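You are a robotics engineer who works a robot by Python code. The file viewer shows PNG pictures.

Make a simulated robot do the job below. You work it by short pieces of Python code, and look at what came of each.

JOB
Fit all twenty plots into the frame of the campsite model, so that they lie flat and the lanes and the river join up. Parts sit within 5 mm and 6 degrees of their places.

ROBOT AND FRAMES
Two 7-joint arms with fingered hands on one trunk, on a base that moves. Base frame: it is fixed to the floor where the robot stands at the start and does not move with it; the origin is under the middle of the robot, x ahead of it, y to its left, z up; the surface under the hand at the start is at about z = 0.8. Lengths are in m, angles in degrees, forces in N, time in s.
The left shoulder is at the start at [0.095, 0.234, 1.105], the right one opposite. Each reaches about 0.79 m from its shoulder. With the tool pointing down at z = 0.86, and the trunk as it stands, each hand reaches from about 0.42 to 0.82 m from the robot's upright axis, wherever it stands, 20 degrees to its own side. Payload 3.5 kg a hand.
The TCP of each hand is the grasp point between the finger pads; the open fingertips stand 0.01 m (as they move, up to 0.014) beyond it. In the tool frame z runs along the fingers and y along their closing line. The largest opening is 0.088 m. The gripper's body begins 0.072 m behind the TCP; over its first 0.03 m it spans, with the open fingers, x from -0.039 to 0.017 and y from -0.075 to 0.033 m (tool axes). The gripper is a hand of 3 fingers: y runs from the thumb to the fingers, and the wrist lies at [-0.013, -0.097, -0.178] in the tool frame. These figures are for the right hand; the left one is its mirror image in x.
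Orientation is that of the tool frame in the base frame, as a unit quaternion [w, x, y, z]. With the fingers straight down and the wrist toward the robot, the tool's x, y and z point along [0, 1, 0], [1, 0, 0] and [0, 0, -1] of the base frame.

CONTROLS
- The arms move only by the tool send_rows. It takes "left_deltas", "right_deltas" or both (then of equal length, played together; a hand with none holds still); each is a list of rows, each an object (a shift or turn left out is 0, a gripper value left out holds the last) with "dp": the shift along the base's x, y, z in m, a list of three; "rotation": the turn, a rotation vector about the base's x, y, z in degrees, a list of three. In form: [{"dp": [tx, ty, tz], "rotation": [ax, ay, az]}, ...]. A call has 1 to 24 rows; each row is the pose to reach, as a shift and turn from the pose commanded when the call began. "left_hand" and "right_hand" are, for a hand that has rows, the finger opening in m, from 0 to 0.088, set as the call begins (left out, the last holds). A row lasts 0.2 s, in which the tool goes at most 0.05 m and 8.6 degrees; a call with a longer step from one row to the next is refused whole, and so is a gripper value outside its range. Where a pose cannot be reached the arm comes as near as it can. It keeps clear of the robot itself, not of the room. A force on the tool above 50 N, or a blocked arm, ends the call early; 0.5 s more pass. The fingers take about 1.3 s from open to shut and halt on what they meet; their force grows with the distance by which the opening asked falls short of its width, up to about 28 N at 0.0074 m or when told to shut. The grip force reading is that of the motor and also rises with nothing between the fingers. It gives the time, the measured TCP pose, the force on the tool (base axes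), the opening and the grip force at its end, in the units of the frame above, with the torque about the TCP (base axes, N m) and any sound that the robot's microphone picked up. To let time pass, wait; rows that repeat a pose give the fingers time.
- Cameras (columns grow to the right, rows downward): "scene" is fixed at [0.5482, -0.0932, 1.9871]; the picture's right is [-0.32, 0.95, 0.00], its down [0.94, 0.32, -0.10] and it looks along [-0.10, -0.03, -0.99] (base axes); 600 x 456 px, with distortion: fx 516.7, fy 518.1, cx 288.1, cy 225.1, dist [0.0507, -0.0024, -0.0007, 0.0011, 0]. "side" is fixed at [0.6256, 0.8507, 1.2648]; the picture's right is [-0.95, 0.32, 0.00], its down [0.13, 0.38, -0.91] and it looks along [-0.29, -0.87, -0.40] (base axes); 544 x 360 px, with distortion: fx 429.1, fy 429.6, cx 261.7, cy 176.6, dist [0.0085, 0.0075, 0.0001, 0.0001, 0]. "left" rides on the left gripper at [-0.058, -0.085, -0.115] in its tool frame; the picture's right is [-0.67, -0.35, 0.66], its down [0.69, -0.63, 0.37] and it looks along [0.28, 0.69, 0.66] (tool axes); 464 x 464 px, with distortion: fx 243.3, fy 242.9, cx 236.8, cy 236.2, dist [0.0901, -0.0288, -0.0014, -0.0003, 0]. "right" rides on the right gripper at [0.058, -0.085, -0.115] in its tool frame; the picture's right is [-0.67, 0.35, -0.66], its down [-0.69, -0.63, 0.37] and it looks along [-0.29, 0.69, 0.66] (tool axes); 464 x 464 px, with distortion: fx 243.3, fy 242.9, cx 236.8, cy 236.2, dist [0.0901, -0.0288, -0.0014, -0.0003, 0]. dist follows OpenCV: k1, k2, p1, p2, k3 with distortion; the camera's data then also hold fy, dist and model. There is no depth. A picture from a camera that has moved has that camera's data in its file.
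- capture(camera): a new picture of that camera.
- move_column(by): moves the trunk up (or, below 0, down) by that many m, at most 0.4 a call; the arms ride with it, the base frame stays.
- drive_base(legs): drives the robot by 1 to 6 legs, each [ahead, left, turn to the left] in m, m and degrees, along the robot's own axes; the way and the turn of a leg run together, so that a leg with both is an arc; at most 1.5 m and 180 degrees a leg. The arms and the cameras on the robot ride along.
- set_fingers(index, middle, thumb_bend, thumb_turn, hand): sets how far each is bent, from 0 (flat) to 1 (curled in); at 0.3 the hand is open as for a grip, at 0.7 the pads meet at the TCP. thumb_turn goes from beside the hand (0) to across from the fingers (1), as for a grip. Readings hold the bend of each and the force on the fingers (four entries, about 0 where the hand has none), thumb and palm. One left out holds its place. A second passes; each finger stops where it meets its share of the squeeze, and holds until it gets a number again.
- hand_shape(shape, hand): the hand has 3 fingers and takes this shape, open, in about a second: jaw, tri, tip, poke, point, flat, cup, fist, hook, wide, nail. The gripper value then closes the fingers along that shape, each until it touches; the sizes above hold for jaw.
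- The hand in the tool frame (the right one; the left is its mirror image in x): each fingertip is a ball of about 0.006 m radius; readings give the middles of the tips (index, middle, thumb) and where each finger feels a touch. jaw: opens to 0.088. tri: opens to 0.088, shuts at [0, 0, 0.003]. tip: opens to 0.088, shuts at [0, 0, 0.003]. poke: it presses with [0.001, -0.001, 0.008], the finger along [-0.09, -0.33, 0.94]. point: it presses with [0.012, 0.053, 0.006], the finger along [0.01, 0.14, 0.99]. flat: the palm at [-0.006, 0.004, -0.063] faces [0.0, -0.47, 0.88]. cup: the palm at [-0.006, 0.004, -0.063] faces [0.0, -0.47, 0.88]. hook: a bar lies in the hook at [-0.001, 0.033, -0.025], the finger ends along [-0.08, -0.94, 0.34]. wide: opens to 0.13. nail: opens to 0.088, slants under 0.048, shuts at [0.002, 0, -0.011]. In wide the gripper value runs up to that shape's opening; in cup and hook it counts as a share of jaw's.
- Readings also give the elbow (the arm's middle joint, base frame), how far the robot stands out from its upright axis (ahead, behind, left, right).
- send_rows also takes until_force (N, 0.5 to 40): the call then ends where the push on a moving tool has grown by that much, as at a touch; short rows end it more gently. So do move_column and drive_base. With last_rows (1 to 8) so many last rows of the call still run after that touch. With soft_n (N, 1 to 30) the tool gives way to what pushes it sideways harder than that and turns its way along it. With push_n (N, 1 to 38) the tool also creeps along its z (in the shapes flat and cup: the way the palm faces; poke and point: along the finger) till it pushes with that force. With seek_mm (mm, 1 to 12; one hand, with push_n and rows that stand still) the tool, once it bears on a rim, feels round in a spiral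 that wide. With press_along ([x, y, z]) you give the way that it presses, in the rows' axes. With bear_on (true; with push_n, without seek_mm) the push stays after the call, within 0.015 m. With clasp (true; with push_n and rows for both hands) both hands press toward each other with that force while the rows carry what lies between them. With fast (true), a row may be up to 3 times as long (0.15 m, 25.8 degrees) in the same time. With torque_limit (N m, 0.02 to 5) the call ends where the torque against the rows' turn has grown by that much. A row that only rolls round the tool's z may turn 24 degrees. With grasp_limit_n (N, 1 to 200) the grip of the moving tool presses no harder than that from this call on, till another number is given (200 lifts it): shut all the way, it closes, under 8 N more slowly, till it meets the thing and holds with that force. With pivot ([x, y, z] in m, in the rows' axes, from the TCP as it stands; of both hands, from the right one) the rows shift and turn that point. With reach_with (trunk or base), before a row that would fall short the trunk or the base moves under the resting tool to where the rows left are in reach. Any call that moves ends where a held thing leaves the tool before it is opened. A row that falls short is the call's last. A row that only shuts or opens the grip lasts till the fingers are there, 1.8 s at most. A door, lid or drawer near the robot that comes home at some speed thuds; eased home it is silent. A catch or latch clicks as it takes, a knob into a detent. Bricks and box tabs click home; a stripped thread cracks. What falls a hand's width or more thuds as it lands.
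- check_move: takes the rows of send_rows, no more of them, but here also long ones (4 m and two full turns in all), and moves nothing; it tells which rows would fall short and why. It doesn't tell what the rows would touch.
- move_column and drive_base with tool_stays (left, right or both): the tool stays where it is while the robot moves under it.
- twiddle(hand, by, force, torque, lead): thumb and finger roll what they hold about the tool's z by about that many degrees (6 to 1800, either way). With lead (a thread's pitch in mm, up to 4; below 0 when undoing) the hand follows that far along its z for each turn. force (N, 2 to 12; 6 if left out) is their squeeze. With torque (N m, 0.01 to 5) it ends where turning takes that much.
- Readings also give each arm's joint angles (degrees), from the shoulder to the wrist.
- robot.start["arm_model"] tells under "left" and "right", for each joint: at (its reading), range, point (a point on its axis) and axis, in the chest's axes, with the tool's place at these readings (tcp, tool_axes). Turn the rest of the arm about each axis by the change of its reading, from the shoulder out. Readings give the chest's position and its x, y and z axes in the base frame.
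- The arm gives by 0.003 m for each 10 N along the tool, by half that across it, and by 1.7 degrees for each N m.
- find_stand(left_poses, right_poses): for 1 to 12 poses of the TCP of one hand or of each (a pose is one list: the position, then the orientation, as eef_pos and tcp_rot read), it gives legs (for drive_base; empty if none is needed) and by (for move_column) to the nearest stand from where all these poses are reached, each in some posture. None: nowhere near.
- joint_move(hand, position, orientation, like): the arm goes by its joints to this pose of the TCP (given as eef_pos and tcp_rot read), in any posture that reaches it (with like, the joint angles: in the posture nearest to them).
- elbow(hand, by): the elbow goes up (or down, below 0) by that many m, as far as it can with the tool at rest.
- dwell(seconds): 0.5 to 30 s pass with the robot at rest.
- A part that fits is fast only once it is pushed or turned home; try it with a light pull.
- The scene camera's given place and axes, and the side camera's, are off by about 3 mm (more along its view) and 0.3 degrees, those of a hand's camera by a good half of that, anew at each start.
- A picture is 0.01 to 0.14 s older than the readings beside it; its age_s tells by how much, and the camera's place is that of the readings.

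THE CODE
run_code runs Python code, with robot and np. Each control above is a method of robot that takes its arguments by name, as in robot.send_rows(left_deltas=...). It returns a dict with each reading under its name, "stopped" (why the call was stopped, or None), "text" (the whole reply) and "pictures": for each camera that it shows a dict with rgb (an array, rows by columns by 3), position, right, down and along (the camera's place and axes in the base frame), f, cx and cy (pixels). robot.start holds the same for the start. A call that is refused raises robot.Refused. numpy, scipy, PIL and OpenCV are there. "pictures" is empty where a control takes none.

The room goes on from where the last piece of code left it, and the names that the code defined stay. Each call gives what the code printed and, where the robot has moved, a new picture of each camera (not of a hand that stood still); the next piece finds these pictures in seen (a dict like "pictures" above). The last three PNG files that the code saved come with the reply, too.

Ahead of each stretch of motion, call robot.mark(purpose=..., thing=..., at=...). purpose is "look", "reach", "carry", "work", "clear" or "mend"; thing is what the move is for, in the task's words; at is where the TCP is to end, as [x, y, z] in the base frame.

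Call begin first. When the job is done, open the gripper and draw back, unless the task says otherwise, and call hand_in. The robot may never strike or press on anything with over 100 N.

Request:
begin()

```text
The code runs in /workdir/runs/start0.
clock: 0.0
left_eef_pos: [0.4562, 0.2217, 1.1124]
left_tcp_rot: [0.0, 0.706, 0.708, -0.001]
left_force: [0.5, 0.2, 0.2]
left_moment: [0.04, 0.03, 0.02]
left_finger_gap: 0.088
left_grasp_force: 0.1
left_shape: jaw
left_bend: [0.3, 0.3, 0.3, 0.97]
left_finger forces: [0.0, 0.1, 0.1, 0.1, 0.0, 0.1]
left_fingertips: [[-0.0055, 0.0493, 0.0014], [0.0093, 0.0498, 0.0028], [0.0, -0.0501, 0.0014]]
left_joint angles: [98.1, 84.7, -45.8, 125.3, 124.9, -114.2, 102.6]
left_elbow: [0.2468, 0.4813, 1.1936]
right_eef_pos: [0.5557, -0.1571, 1.0889]
right_tcp_rot: [0.0, 0.707, 0.707, 0.0]
right_force: [-0.5, -0.5, 0.2]
right_moment: [-0.04, 0.01, 0.01]
right_finger_gap: 0.0875
right_grasp_force: 0.0
right_shape: jaw
right_bend: [0.3, 0.3, 0.3, 0.97]
right_finger forces: [0.0, 0.1, 0.0, 0.0, 0.1, 0.1]
right_fingertips: [[0.005, 0.0493, 0.0021], [-0.0083, 0.0492, 0.0021], [-0.0003, -0.0499, 0.0013]]
right_joint angles: [120.0, 69.6, -81.7, 106.4, -124.5, 91.9, -141.6]
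right_elbow: [0.3008, -0.411, 1.2397]
trunk travel left (down, up): [-0.175, 0.28]
robot x, y, heading: [0.0001, 0.0001, -0.2]
stands out: [0.619, 0.23, 0.545, 0.479]
chest position: [0.0357, 0.0008, 1.0947]
chest axes: [[0.978, -0.0001, -0.2084], [0.0, 1.0, -0.0003], [0.2084, 0.0003, 0.978]]
at 0 s; pictures: scene, right, left, side
```

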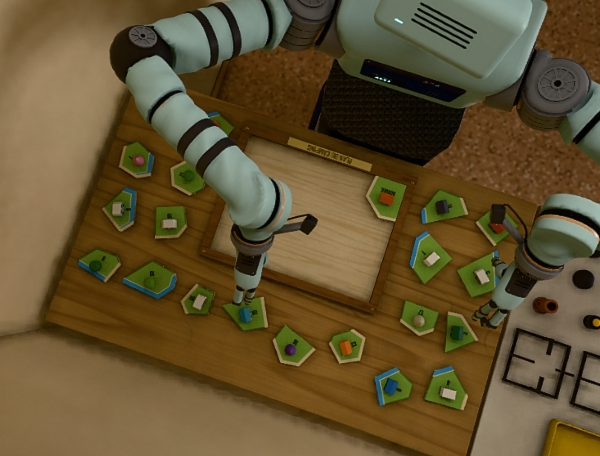

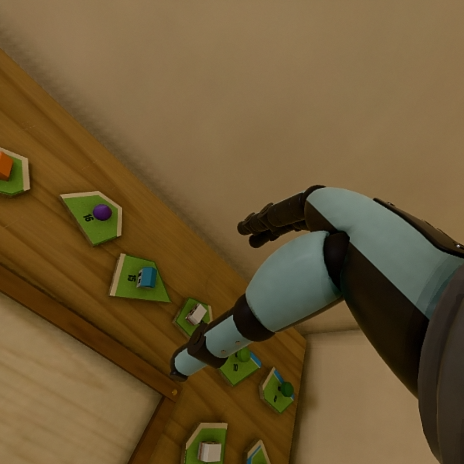

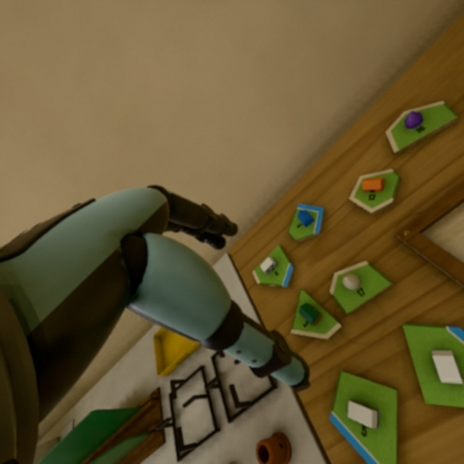

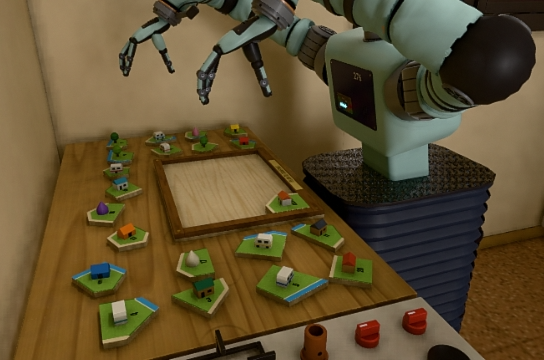

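```python
import cv2, numpy as np, os, pickle
from PIL import Image
print(robot.start.keys())
P0=robot.start['pictures']
for k,v in P0.items():
    print(k,{a:(b if a!='rgb' else b.shape) for a,b in v.items()})
print(robot.start['arm_model'])
def up(img,s=3,box=None,name='a.png'):
    if box is not None:
        x0,y0,x1,y1=box; img=img[y0:y1,x0:x1]
    o=cv2.resize(img,None,fx=s,fy=s,interpolation=cv2.INTER_CUBIC)
    Image.fromarray(o).save(name); return o
up(P0['scene']['rgb'],3,(40,80,560,456),'scene.png')
up(P0['side']['rgb'],3,(40,100,440,360),'side.png')
print(os.getcwd(), os.listdir('.'))
```

```text
dict_keys(['stopped', 'text', 'clock', 'left_eef_pos', 'left_tcp_rot', 'left_force', 'left_moment', 'left_finger_gap', 'left_grasp_force', 'left_shape', 'left_bend', 'left_finger forces', 'left_fingertips', 'left_joint angles', 'left_elbow', 'right_eef_pos', 'right_tcp_rot', 'right_force', 'right_moment', 'right_finger_gap', 'right_grasp_force', 'right_shape', 'right_bend', 'right_finger forces', 'right_fingertips', 'right_joint angles', 'right_elbow', 'trunk travel left (down, up)', 'robot x, y, heading', 'stands out', 'chest position', 'chest axes', 'pictures', 'arm_model'])
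scene {'position': array([ 0.5482, -0.0932,  1.9871]), 'right': array([-0.3197,  0.9475,  0.    ]), 'down': array([ 0.9423,  0.3179, -0.1047]), 'along': array([-0.0992, -0.0335, -0.9945]), 'f': 516.7, 'cx': 288.1, 'cy': 225.1, 'fy': 518.1, 'dist': array([ 0.0507, -0.0024, -0.0007,  0.0011,  0.    ]), 'model': 'radial', 'age_s': 0.113, 'rgb': (456, 600, 3)}
right {'position': array([ 0.4693, -0.098 ,  1.2057]), 'right': array([ 0.3487, -0.6699,  0.6555]), 'down': array([-0.6295, -0.6854, -0.3658]), 'along': array([ 0.6944, -0.2851, -0.6607]), 'f': 243.3, 'cx': 236.8, 'cy': 236.2, 'fy': 242.9, 'dist': array([ 0.0901, -0.0288, -0.0014, -0.0003,  0.    ]), 'model': 'radial', 'age_s': 0.016, 'rgb': (464, 464, 3)}
left {'position': array([0.3704, 0.1658, 1.2294]), 'right': array([-0.3491, -0.6704, -0.6548]), 'down': array([-0.631 ,  0.6848, -0.3647]), 'along': array([ 0.6928,  0.2858, -0.6619]), 'f': 243.3, 'cx': 236.8, 'cy': 236.2, 'fy': 242.9, 'dist': array([ 0.0901, -0.0288, -0.0014, -0.0003,  0.    ]), 'model': 'radial', 'age_s': 0.028, 'rgb': (464, 464, 3)}
side {'position': array([0.6256, 0.8507, 1.2648]), 'right': array([-0.9488,  0.316 ,  0.    ]), 'down': array([ 0.1279,  0.3839, -0.9145]), 'along': array([-0.2889, -0.8676, -0.4046]), 'f': 429.1, 'cx': 261.7, 'cy': 176.6, 'fy': 429.6, 'dist': array([0.0085, 0.0075, 0.0001, 0.0001, 0.    ]), 'model': 'radial', 'age_s': 0.06, 'rgb': (360, 544, 3)}
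{'left': {'at': [98.12, 84.73, -45.78, 125.33, 124.92, -114.18, 102.6], 'range': [[-66.0, 170.0], [-23.0, 147.0], [-147.0, 147.0], [2.0, 144.0], [-164.0, 164.0], [-164.0, 164.0], [-172.0, 172.0]], 'point': [[0.0359, 0.1727, 0.0007], [0.0555, 0.2333, 0.0225], [0.0896, 0.3117, 0.0519], [0.1851, 0.4801, 0.14], [0.2247, 0.4096, 0.1917], [0.2703, 0.2339, 0.2612], [0.3119, 0.234, 0.2252]], 'axis': [[0.0011, -0.9553, -0.2958], [-0.1446, -0.2928, 0.9452], [-0.377, -0.8668, -0.3263], [0.7416, -0.0715, -0.667], [-0.2346, 0.9038, -0.3579], [-0.9312, 0.188, -0.3123], [-0.7566, -0.0005, 0.6539]], 'slides': [False, False, False, False, False, False, False], 'tcp': [0.4025, 0.2213, 0.1078], 'tool_axes': [[-0.0009, 1.0, -0.0003], [0.9776, 0.0009, 0.2107], [0.2107, -0.0001, -0.9776]]}, 'right': {'at': [119.99, 69.57, -81.7, 106.35, -124.52, 91.92, -141.61], 'range': [[-66.0, 170.0], [-23.0, 147.0], [-147.0, 147.0], [2.0, 144.0], [-164.0, 164.0], [-164.0, 164.0], [-172.0, 172.0]], 'point': [[0.0359, -0.1733, 0.0005], [0.053, -0.2319, 0.0291], [0.1006, -0.2921, 0.0768], [0.2292, -0.4116, 0.1971], [0.2883, -0.3429, 0.2286], [0.3724, -0.1703, 0.259], [0.414, -0.1703, 0.223]], 'axis': [[-0.001, -0.9554, 0.2952], [0.5029, -0.2557, -0.8257], [0.5268, -0.6667, 0.5273], [-0.5966, 0.1519, 0.7881], [0.4326, 0.8879, 0.1564], [0.0269, 0.6794, -0.7333], [0.7563, 0.0002, -0.6542]], 'slides': [False, False, False, False, False, False, False], 'tcp': [0.5045, -0.1575, 0.1055], 'tool_axes': [[0.0005, 1.0, 0.0009], [0.9776, -0.0007, 0.2103], [0.2103, 0.0008, -0.9776]]}}
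/workdir/runs/start0 ['now.json', '.link', '.new', '.mark', 'scene.png', '.shown', 'printed.txt', 'pics', 'side.png']
at 0 s; pictures: scene.png, side.png
```

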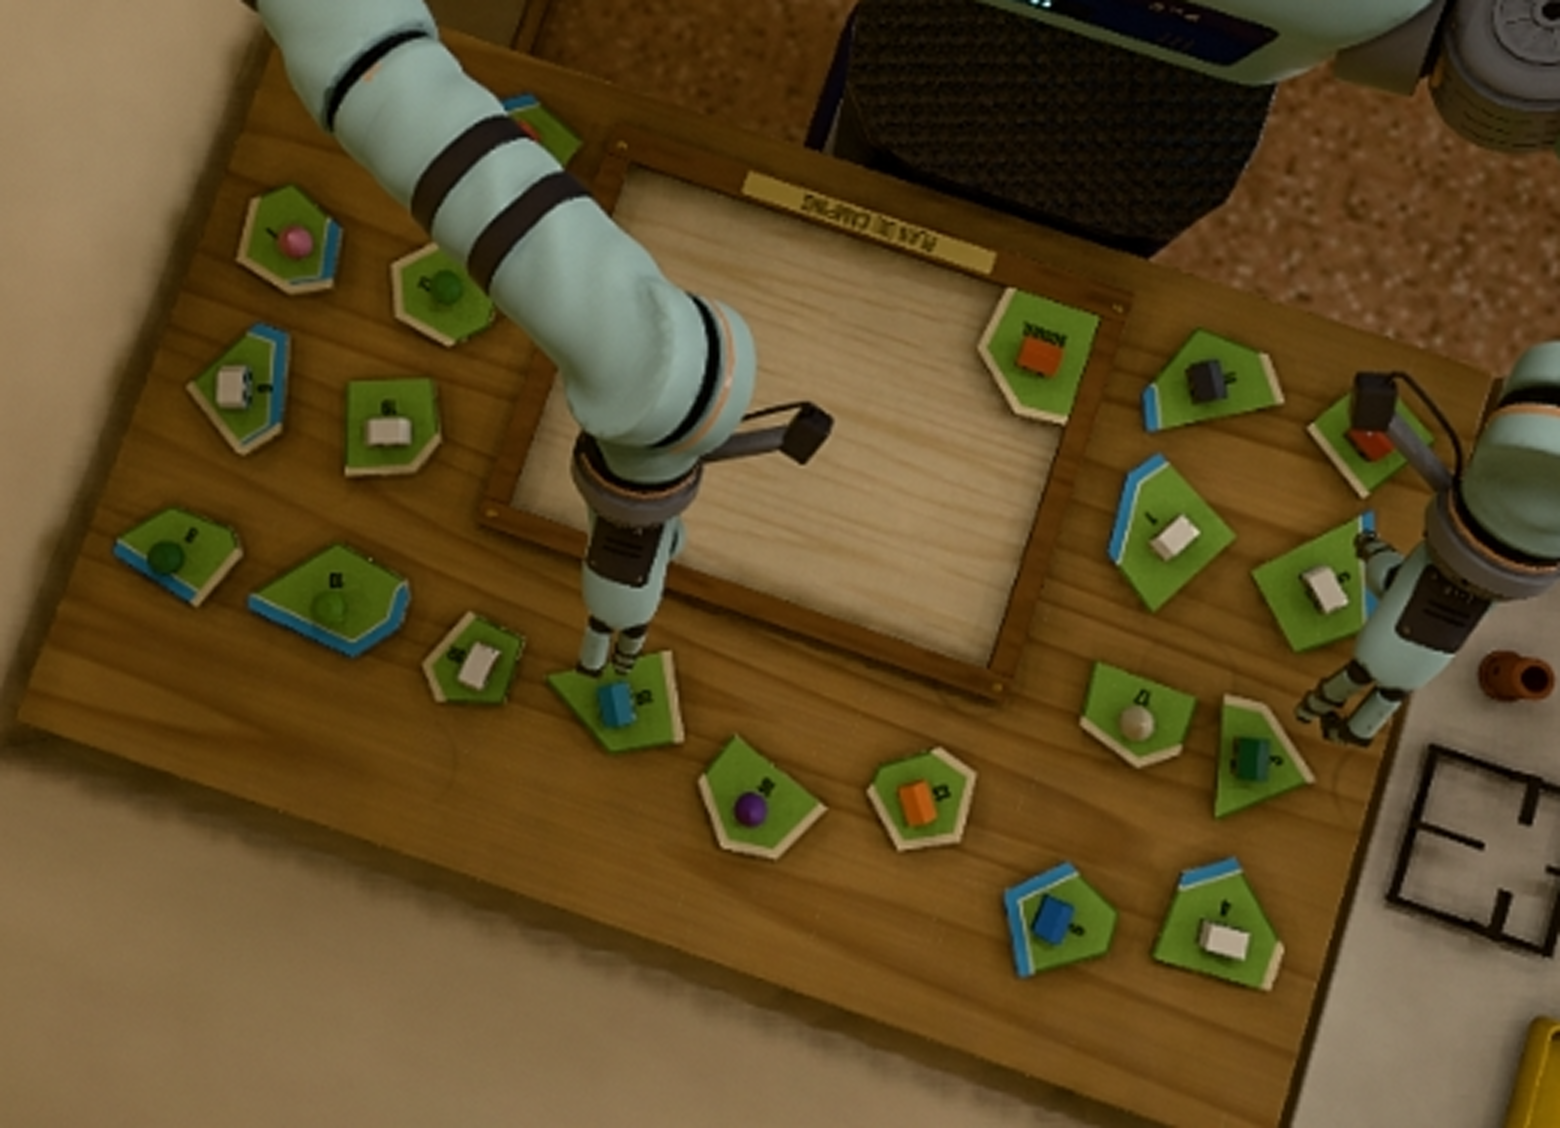

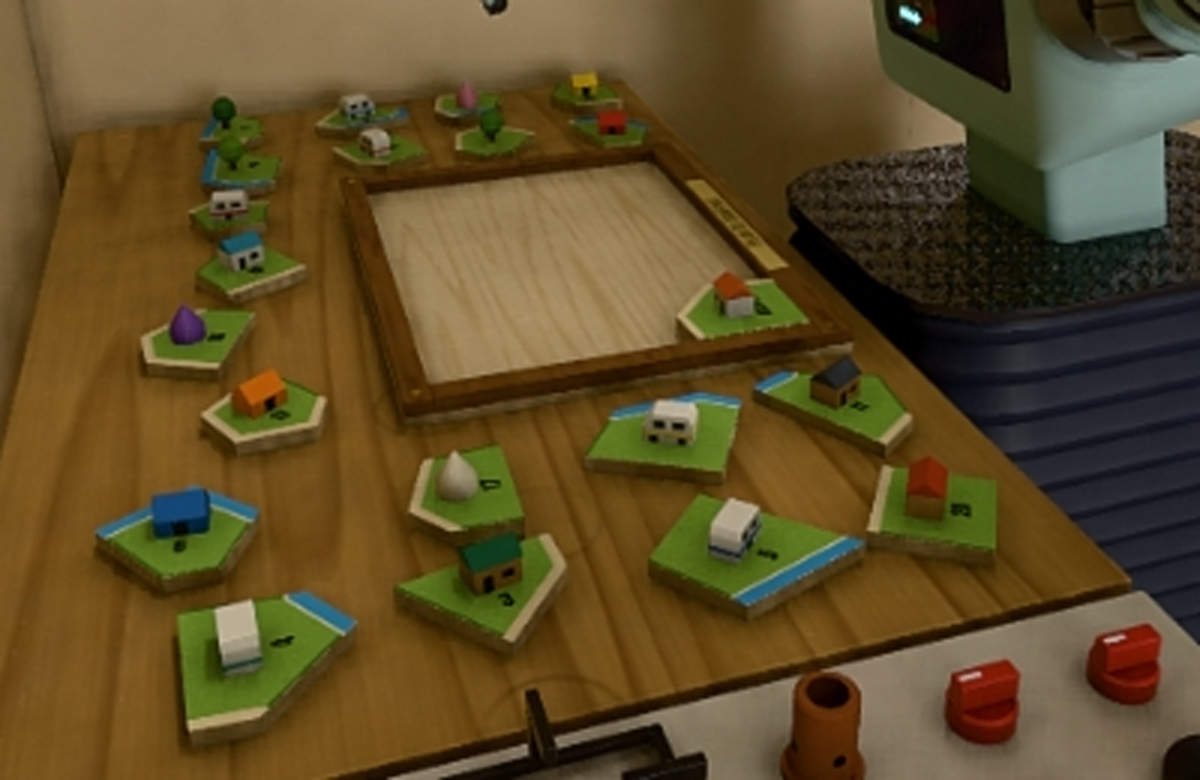

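```python
def capt(cam):
    r=robot.capture(camera=cam)
    return r['pictures'][cam]
r=robot.capture(camera='scene'); print(r.keys()); print(r['text'])
a=capt('scene'); b=capt('scene')
print(np.abs(a['rgb'].astype(float)-b['rgb']).mean(), np.abs(a['rgb'].astype(float)-P0['scene']['rgb']).mean())
def proj(c,X):
    X=np.asarray(X,float); d=X-c['position']
    z=d@c['along']; x=(d@c['right'])/z; y=(d@c['down'])/z
    k1,k2,p1,p2,k3=c['dist']; r2=x*x+y*y
    f=1+k1*r2+k2*r2*r2+k3*r2**3
    xd=x*f+2*p1*x*y+p2*(r2+2*x*x); yd=y*f+p1*(r2+2*y*y)+2*p2*x*y
    return np.stack([c['f']*xd+c['cx'],c['fy']*yd+c['cy']],-1)
def ray(c,uv):
    uv=np.asarray(uv,float).reshape(-1,1,2)
    K=np.array([[c['f'],0,c['cx']],[0,c['fy'],c['cy']],[0,0,1]])
    n=cv2.undistortPointsIter(uv,K,np.array(c['dist'],float),None,None,(3,50,1e-10)).reshape(-1,2)
    return n[:,:1]*c['right']+n[:,1:]*c['down']+c['along']
def back(c,uv,z):
    d=ray(c,uv); t=(z-c['position'][2])/d[:,2]
    return c['position']+d*t[:,None]
def ortho(c,z,xr,yr,res,img=None):
    # picture up = +x, picture left = +y
    xs=np.arange(xr[1],xr[0],-res); ys=np.arange(yr[1],yr[0],-res)
    Y,X=np.meshgrid(ys,xs)
    Pts=np.stack([X,Y,np.full_like(X,z)],-1)
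    uv=proj(c,Pts).astype(np.float32)
    d=Pts-c['position']; dz=d@c['along']
    bad=(dz<=0.01)|(((d@c['right'])**2+(d@c['down'])**2)>2.4*dz**2)
    uv[bad]=-10
    return cv2.remap(c['rgb'] if img is None else img,uv[...,0],uv[...,1],cv2.INTER_CUBIC)
o=ortho(P0['scene'],0.81,(0.2,0.85),(-0.6,0.45),0.0006)
Image.fromarray(o).save('o.png')
```

```text
dict_keys(['stopped', 'text', 'taken', 'pictures'])
taken
0.7899805068226121 0.7908199317738791
at 0 s; pictures: o.png
```

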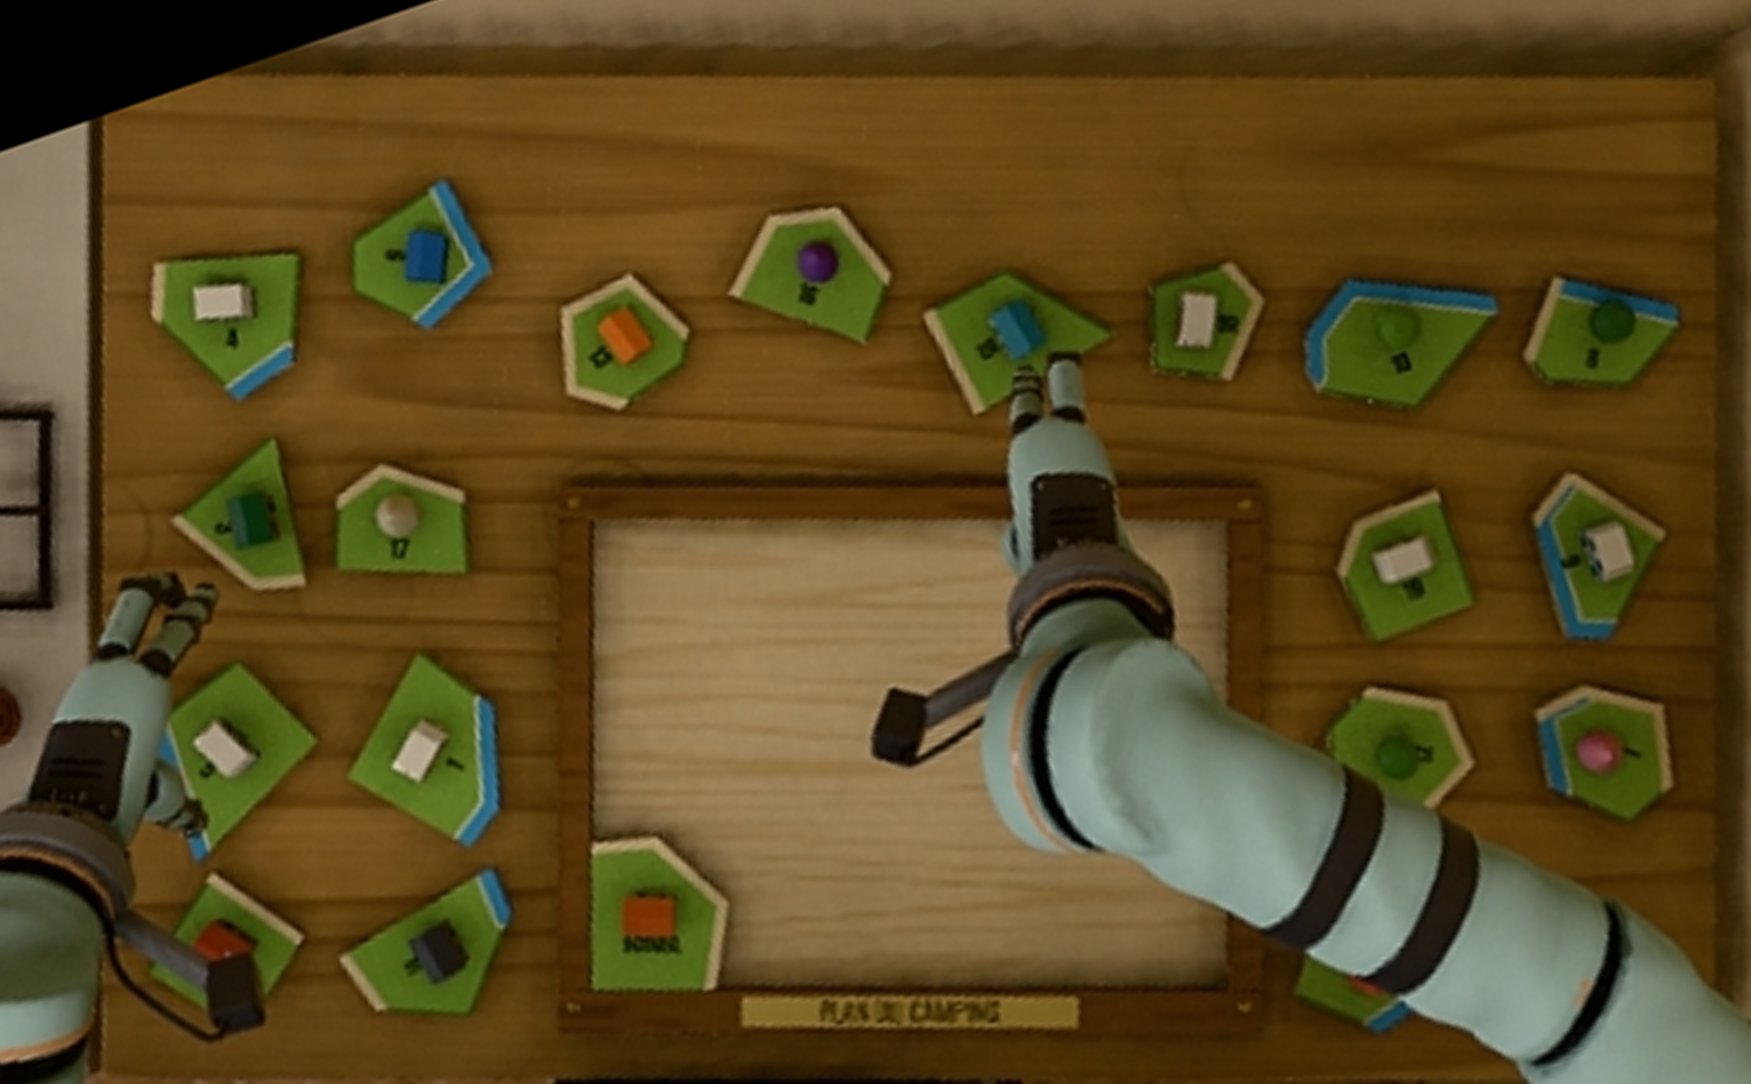

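```python
def avgcap(cam,n=12):
    cs=[capt(cam) for _ in range(n)]
    c=dict(cs[0]); c['rgb']=np.clip(np.mean([k['rgb'].astype(float) for k in cs],0)+0.5,0,255).astype(np.uint8); return c
S0=avgcap('scene'); D0=avgcap('side'); L0=avgcap('left'); R0=avgcap('right')
def gam(im,g=0.7,s=1.15): return np.clip(255*s*(im/255.)**g,0,255).astype(np.uint8)
def o2w(u,v): return np.array([0.85-0.0006*v,0.45-0.0006*u])
# rough outlines from the rectified picture (px of o.png)
rough={
'4':[(153,262),(299,253),(294,361),(238,400),(152,318)],
'9':[(444,180),(491,271),(430,329),(353,291),(353,243)],
'13':[(630,274),(690,332),(683,366),(621,408),(568,394),(561,311)],
'16':[(770,214),(839,207),(891,277),(865,343),(729,294)],
'15':[(1007,270),(1112,334),(978,414),(923,314)],
'20':[(1232,262),(1264,300),(1230,380),(1151,373),(1150,288)],
'10':[(1349,281),(1497,295),(1497,312),(1417,407),(1316,392),(1306,370),(1309,329)],
'8':[(1557,277),(1678,305),(1677,323),(1628,386),(1545,384),(1523,358)],
'3':[(274,436),(305,586),(253,590),(172,521)],
'17':[(382,463),(465,492),(468,572),(335,572),(336,499)],
'7':[(419,654),(494,701),(498,811),(469,847),(348,775)],
'5':[(239,661),(317,741),(200,861),(160,735)],
'11':[(494,868),(513,916),(470,1015),(378,1012),(340,960)],
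'18':[(214,872),(303,939),(240,1025),(148,965)],
'19':[(1438,489),(1474,605),(1375,641),(1338,571),(1353,523)],
'6':[(1571,473),(1666,533),(1612,638),(1569,638),(1532,520)],
'12':[(1367,687),(1445,700),(1474,762),(1433,809),(1340,775),(1327,740)],
'1':[(1585,685),(1665,702),(1672,785),(1629,820),(1548,789),(1536,715)],
'A':[(592,843),(658,836),(728,904),(716,990),(591,990)]}
rough={k:np.array([o2w(*p) for p in v]) for k,v in rough.items()}
def tile(c,ctr,z,half=0.07,res=0.0003):
    return ortho(c,z,(ctr[0]-half,ctr[0]+half),(ctr[1]-half,ctr[1]+half),res)
def sheet(tiles,n,name):
    h,w=tiles[0].shape[:2]
    tiles=[cv2.resize(t,(w,h)) for t in tiles]
    while len(tiles)%n: tiles.append(np.zeros_like(tiles[0]))
    im=np.vstack([np.hstack(tiles[i:i+n]) for i in range(0,len(tiles),n)])
    Image.fromarray(im).save(name)
ks=list(rough)
T=[]
for k in ks:
    t=gam(tile(S0,rough[k].mean(0),0.81)).copy(); cv2.putText(t,k,(5,25),0,0.8,(255,255,255),2); T.append(t)
sheet(T[:9],3,'s1.png'); sheet(T[9:],4,'s2.png')
```

```text
at 0 s; pictures: s1.png, s2.png
```

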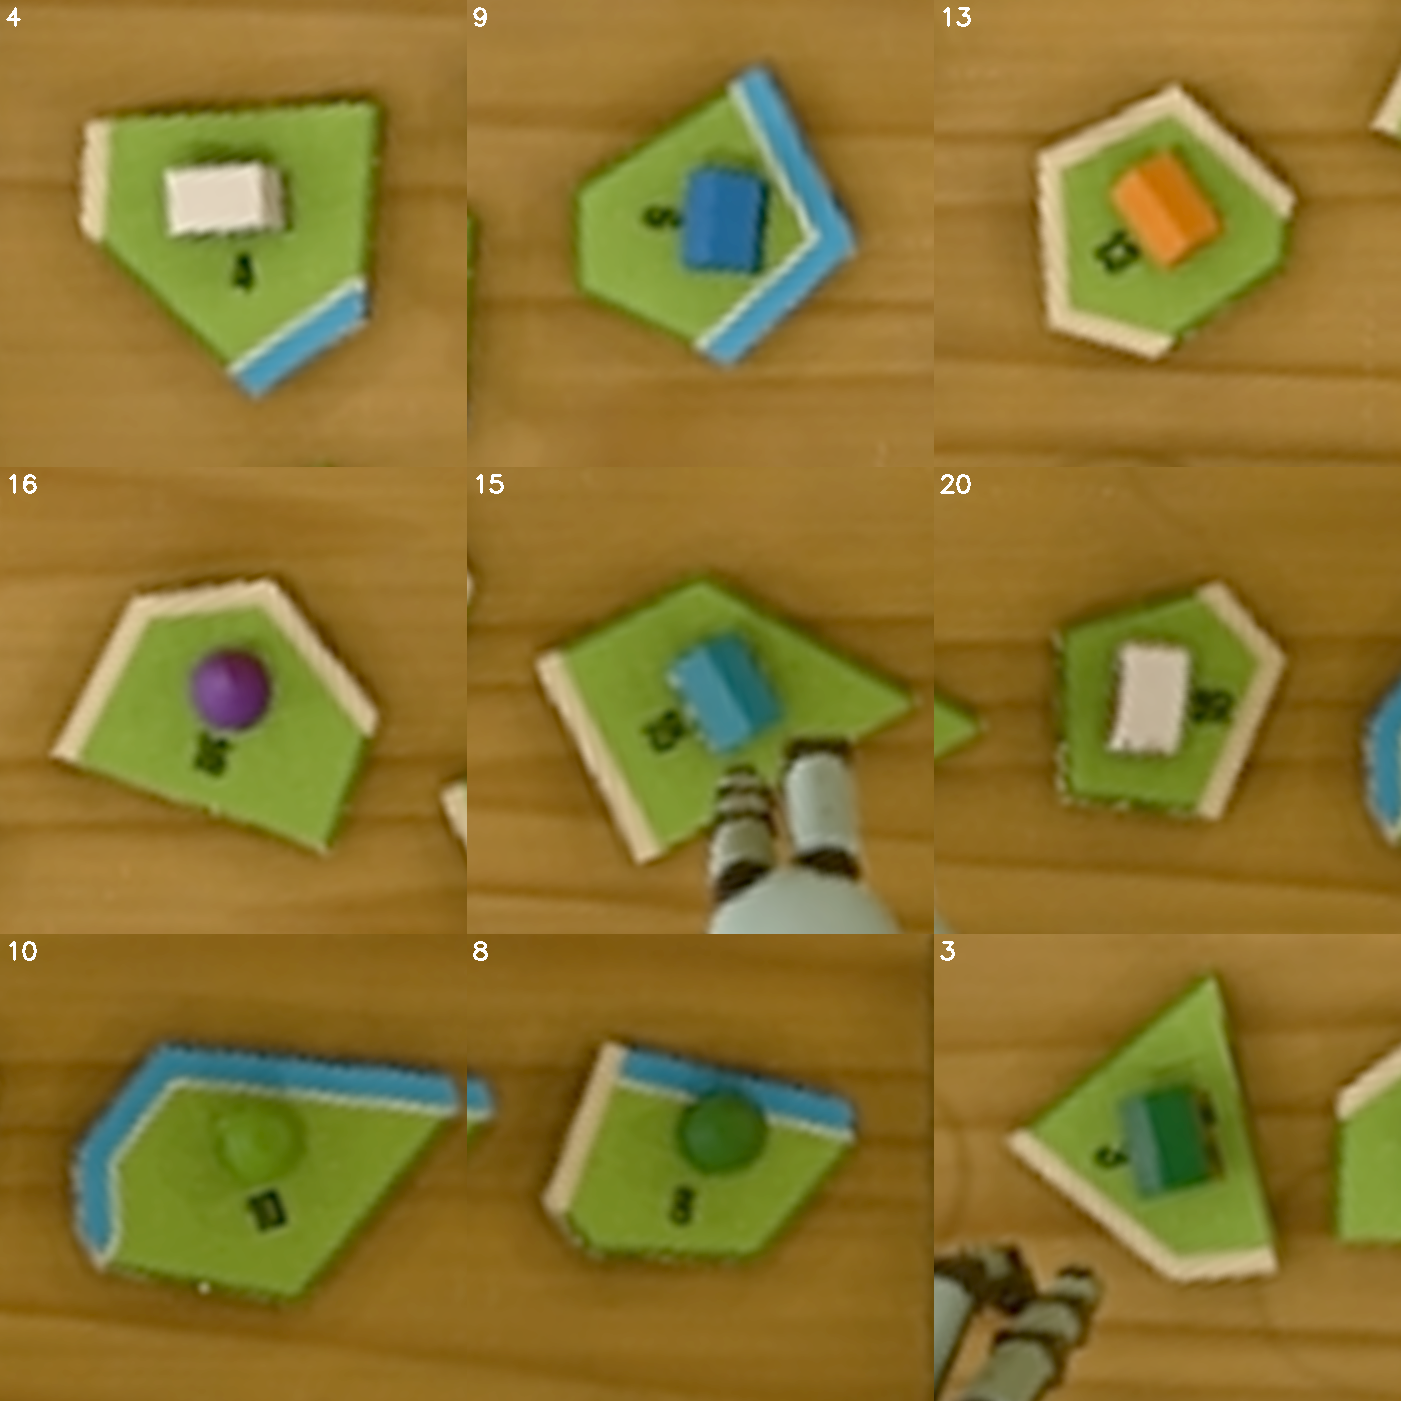

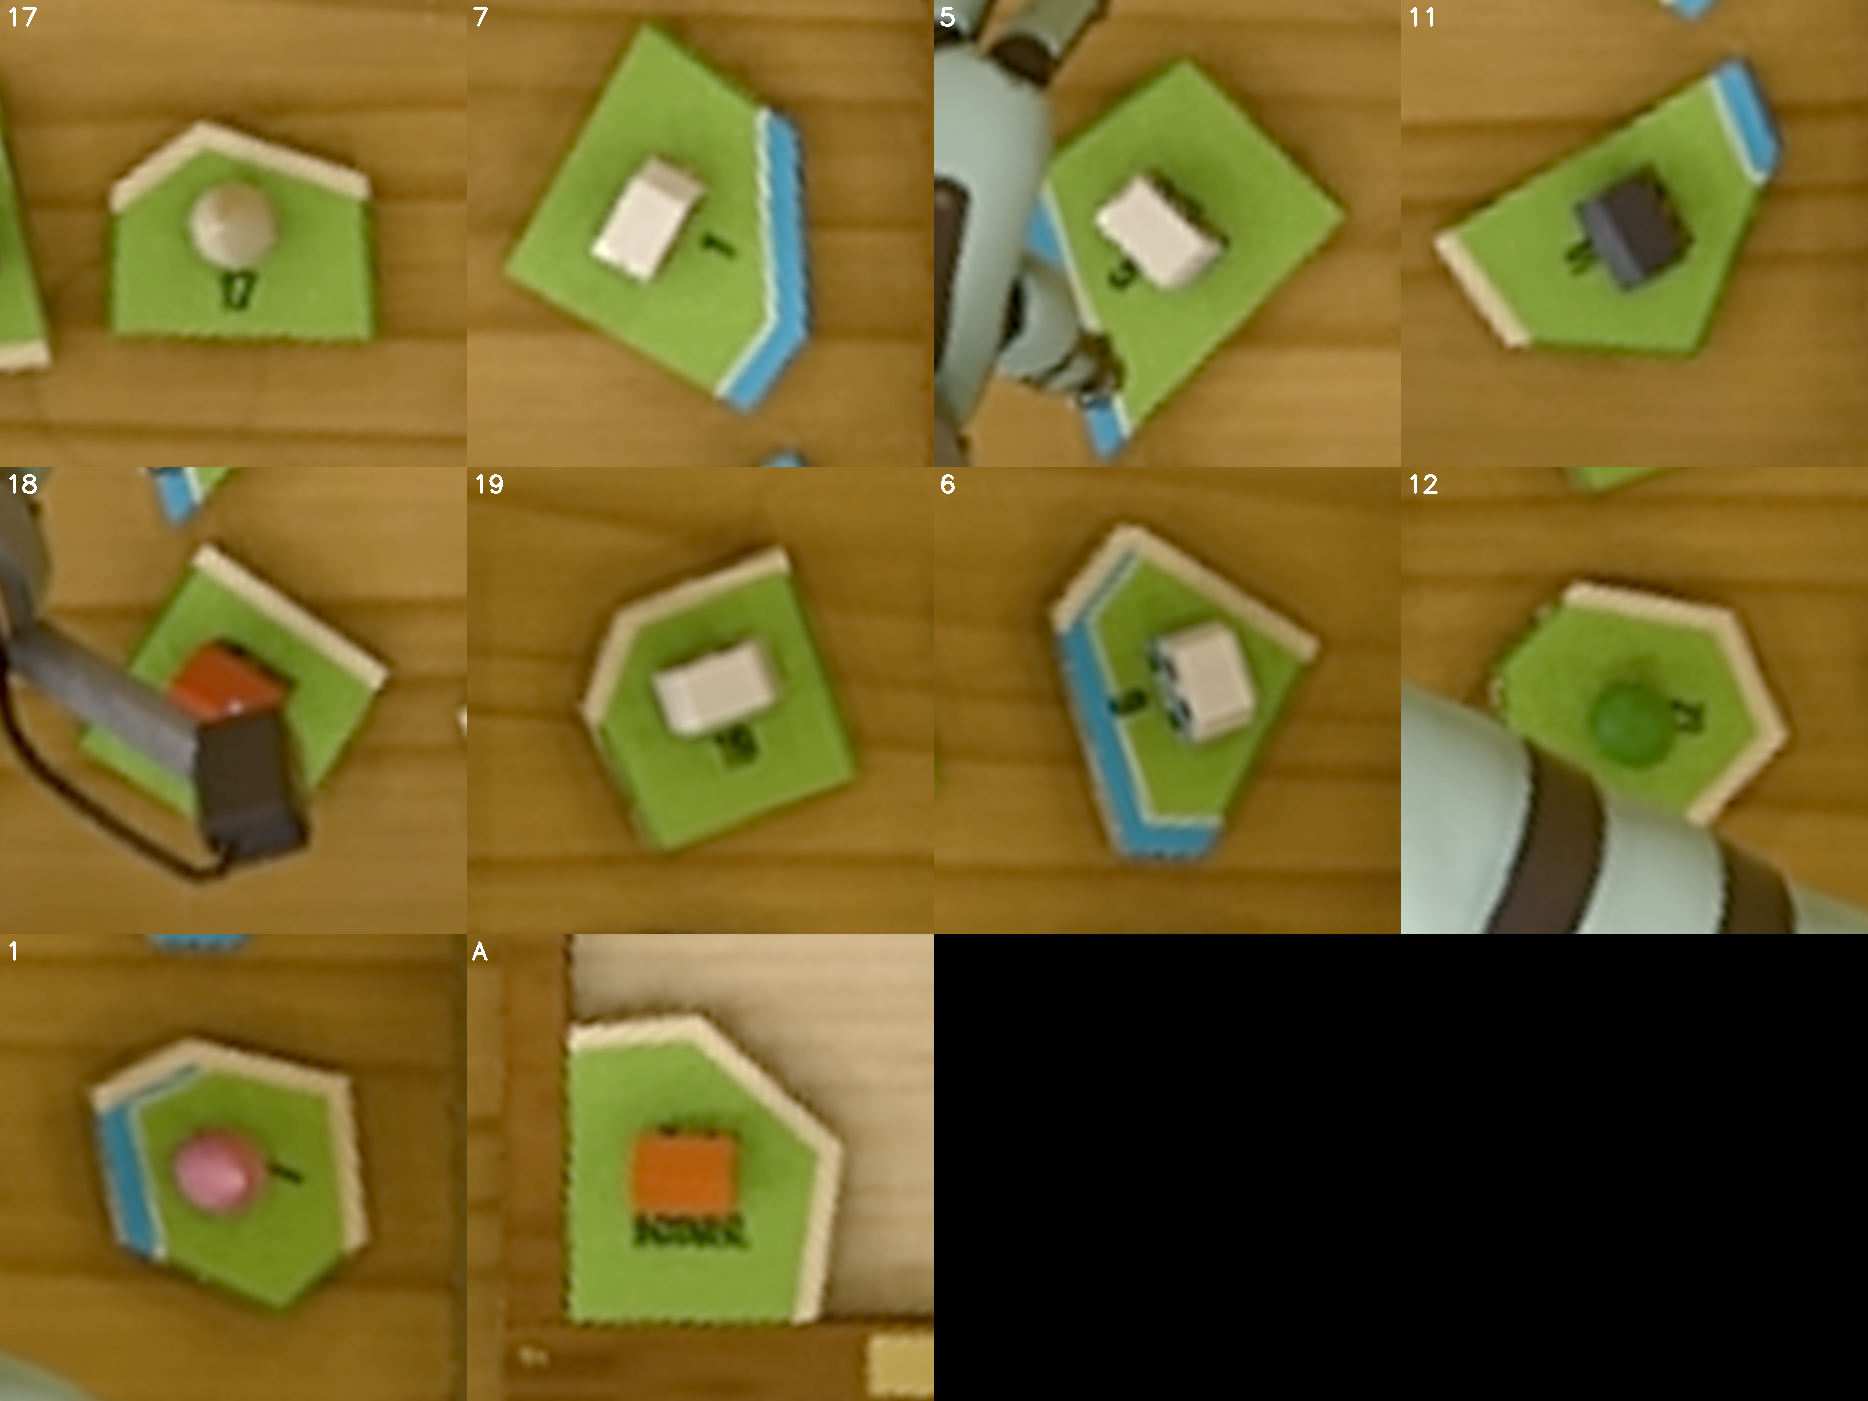

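```python
for c,n in((D0,'d.png'),(L0,'l.png'),(R0,'r.png')):
    o=ortho(c,0.81,(0.2,0.85),(-0.6,0.45),0.0006)
    o=gam(o).copy()
    for k,v in rough.items():
        pts=np.stack([(0.45-v[:,1])/0.0006,(0.85-v[:,0])/0.0006],-1)
        cv2.polylines(o,[pts.round().astype(np.int32)],True,(255,0,0),1)
    Image.fromarray(o).save(n)
```

```text
code2:28: RuntimeWarning: overflow encountered in cast
  uv=proj(c,Pts).astype(np.float32)
at 0 s; pictures: d.png, l.png, r.png
```

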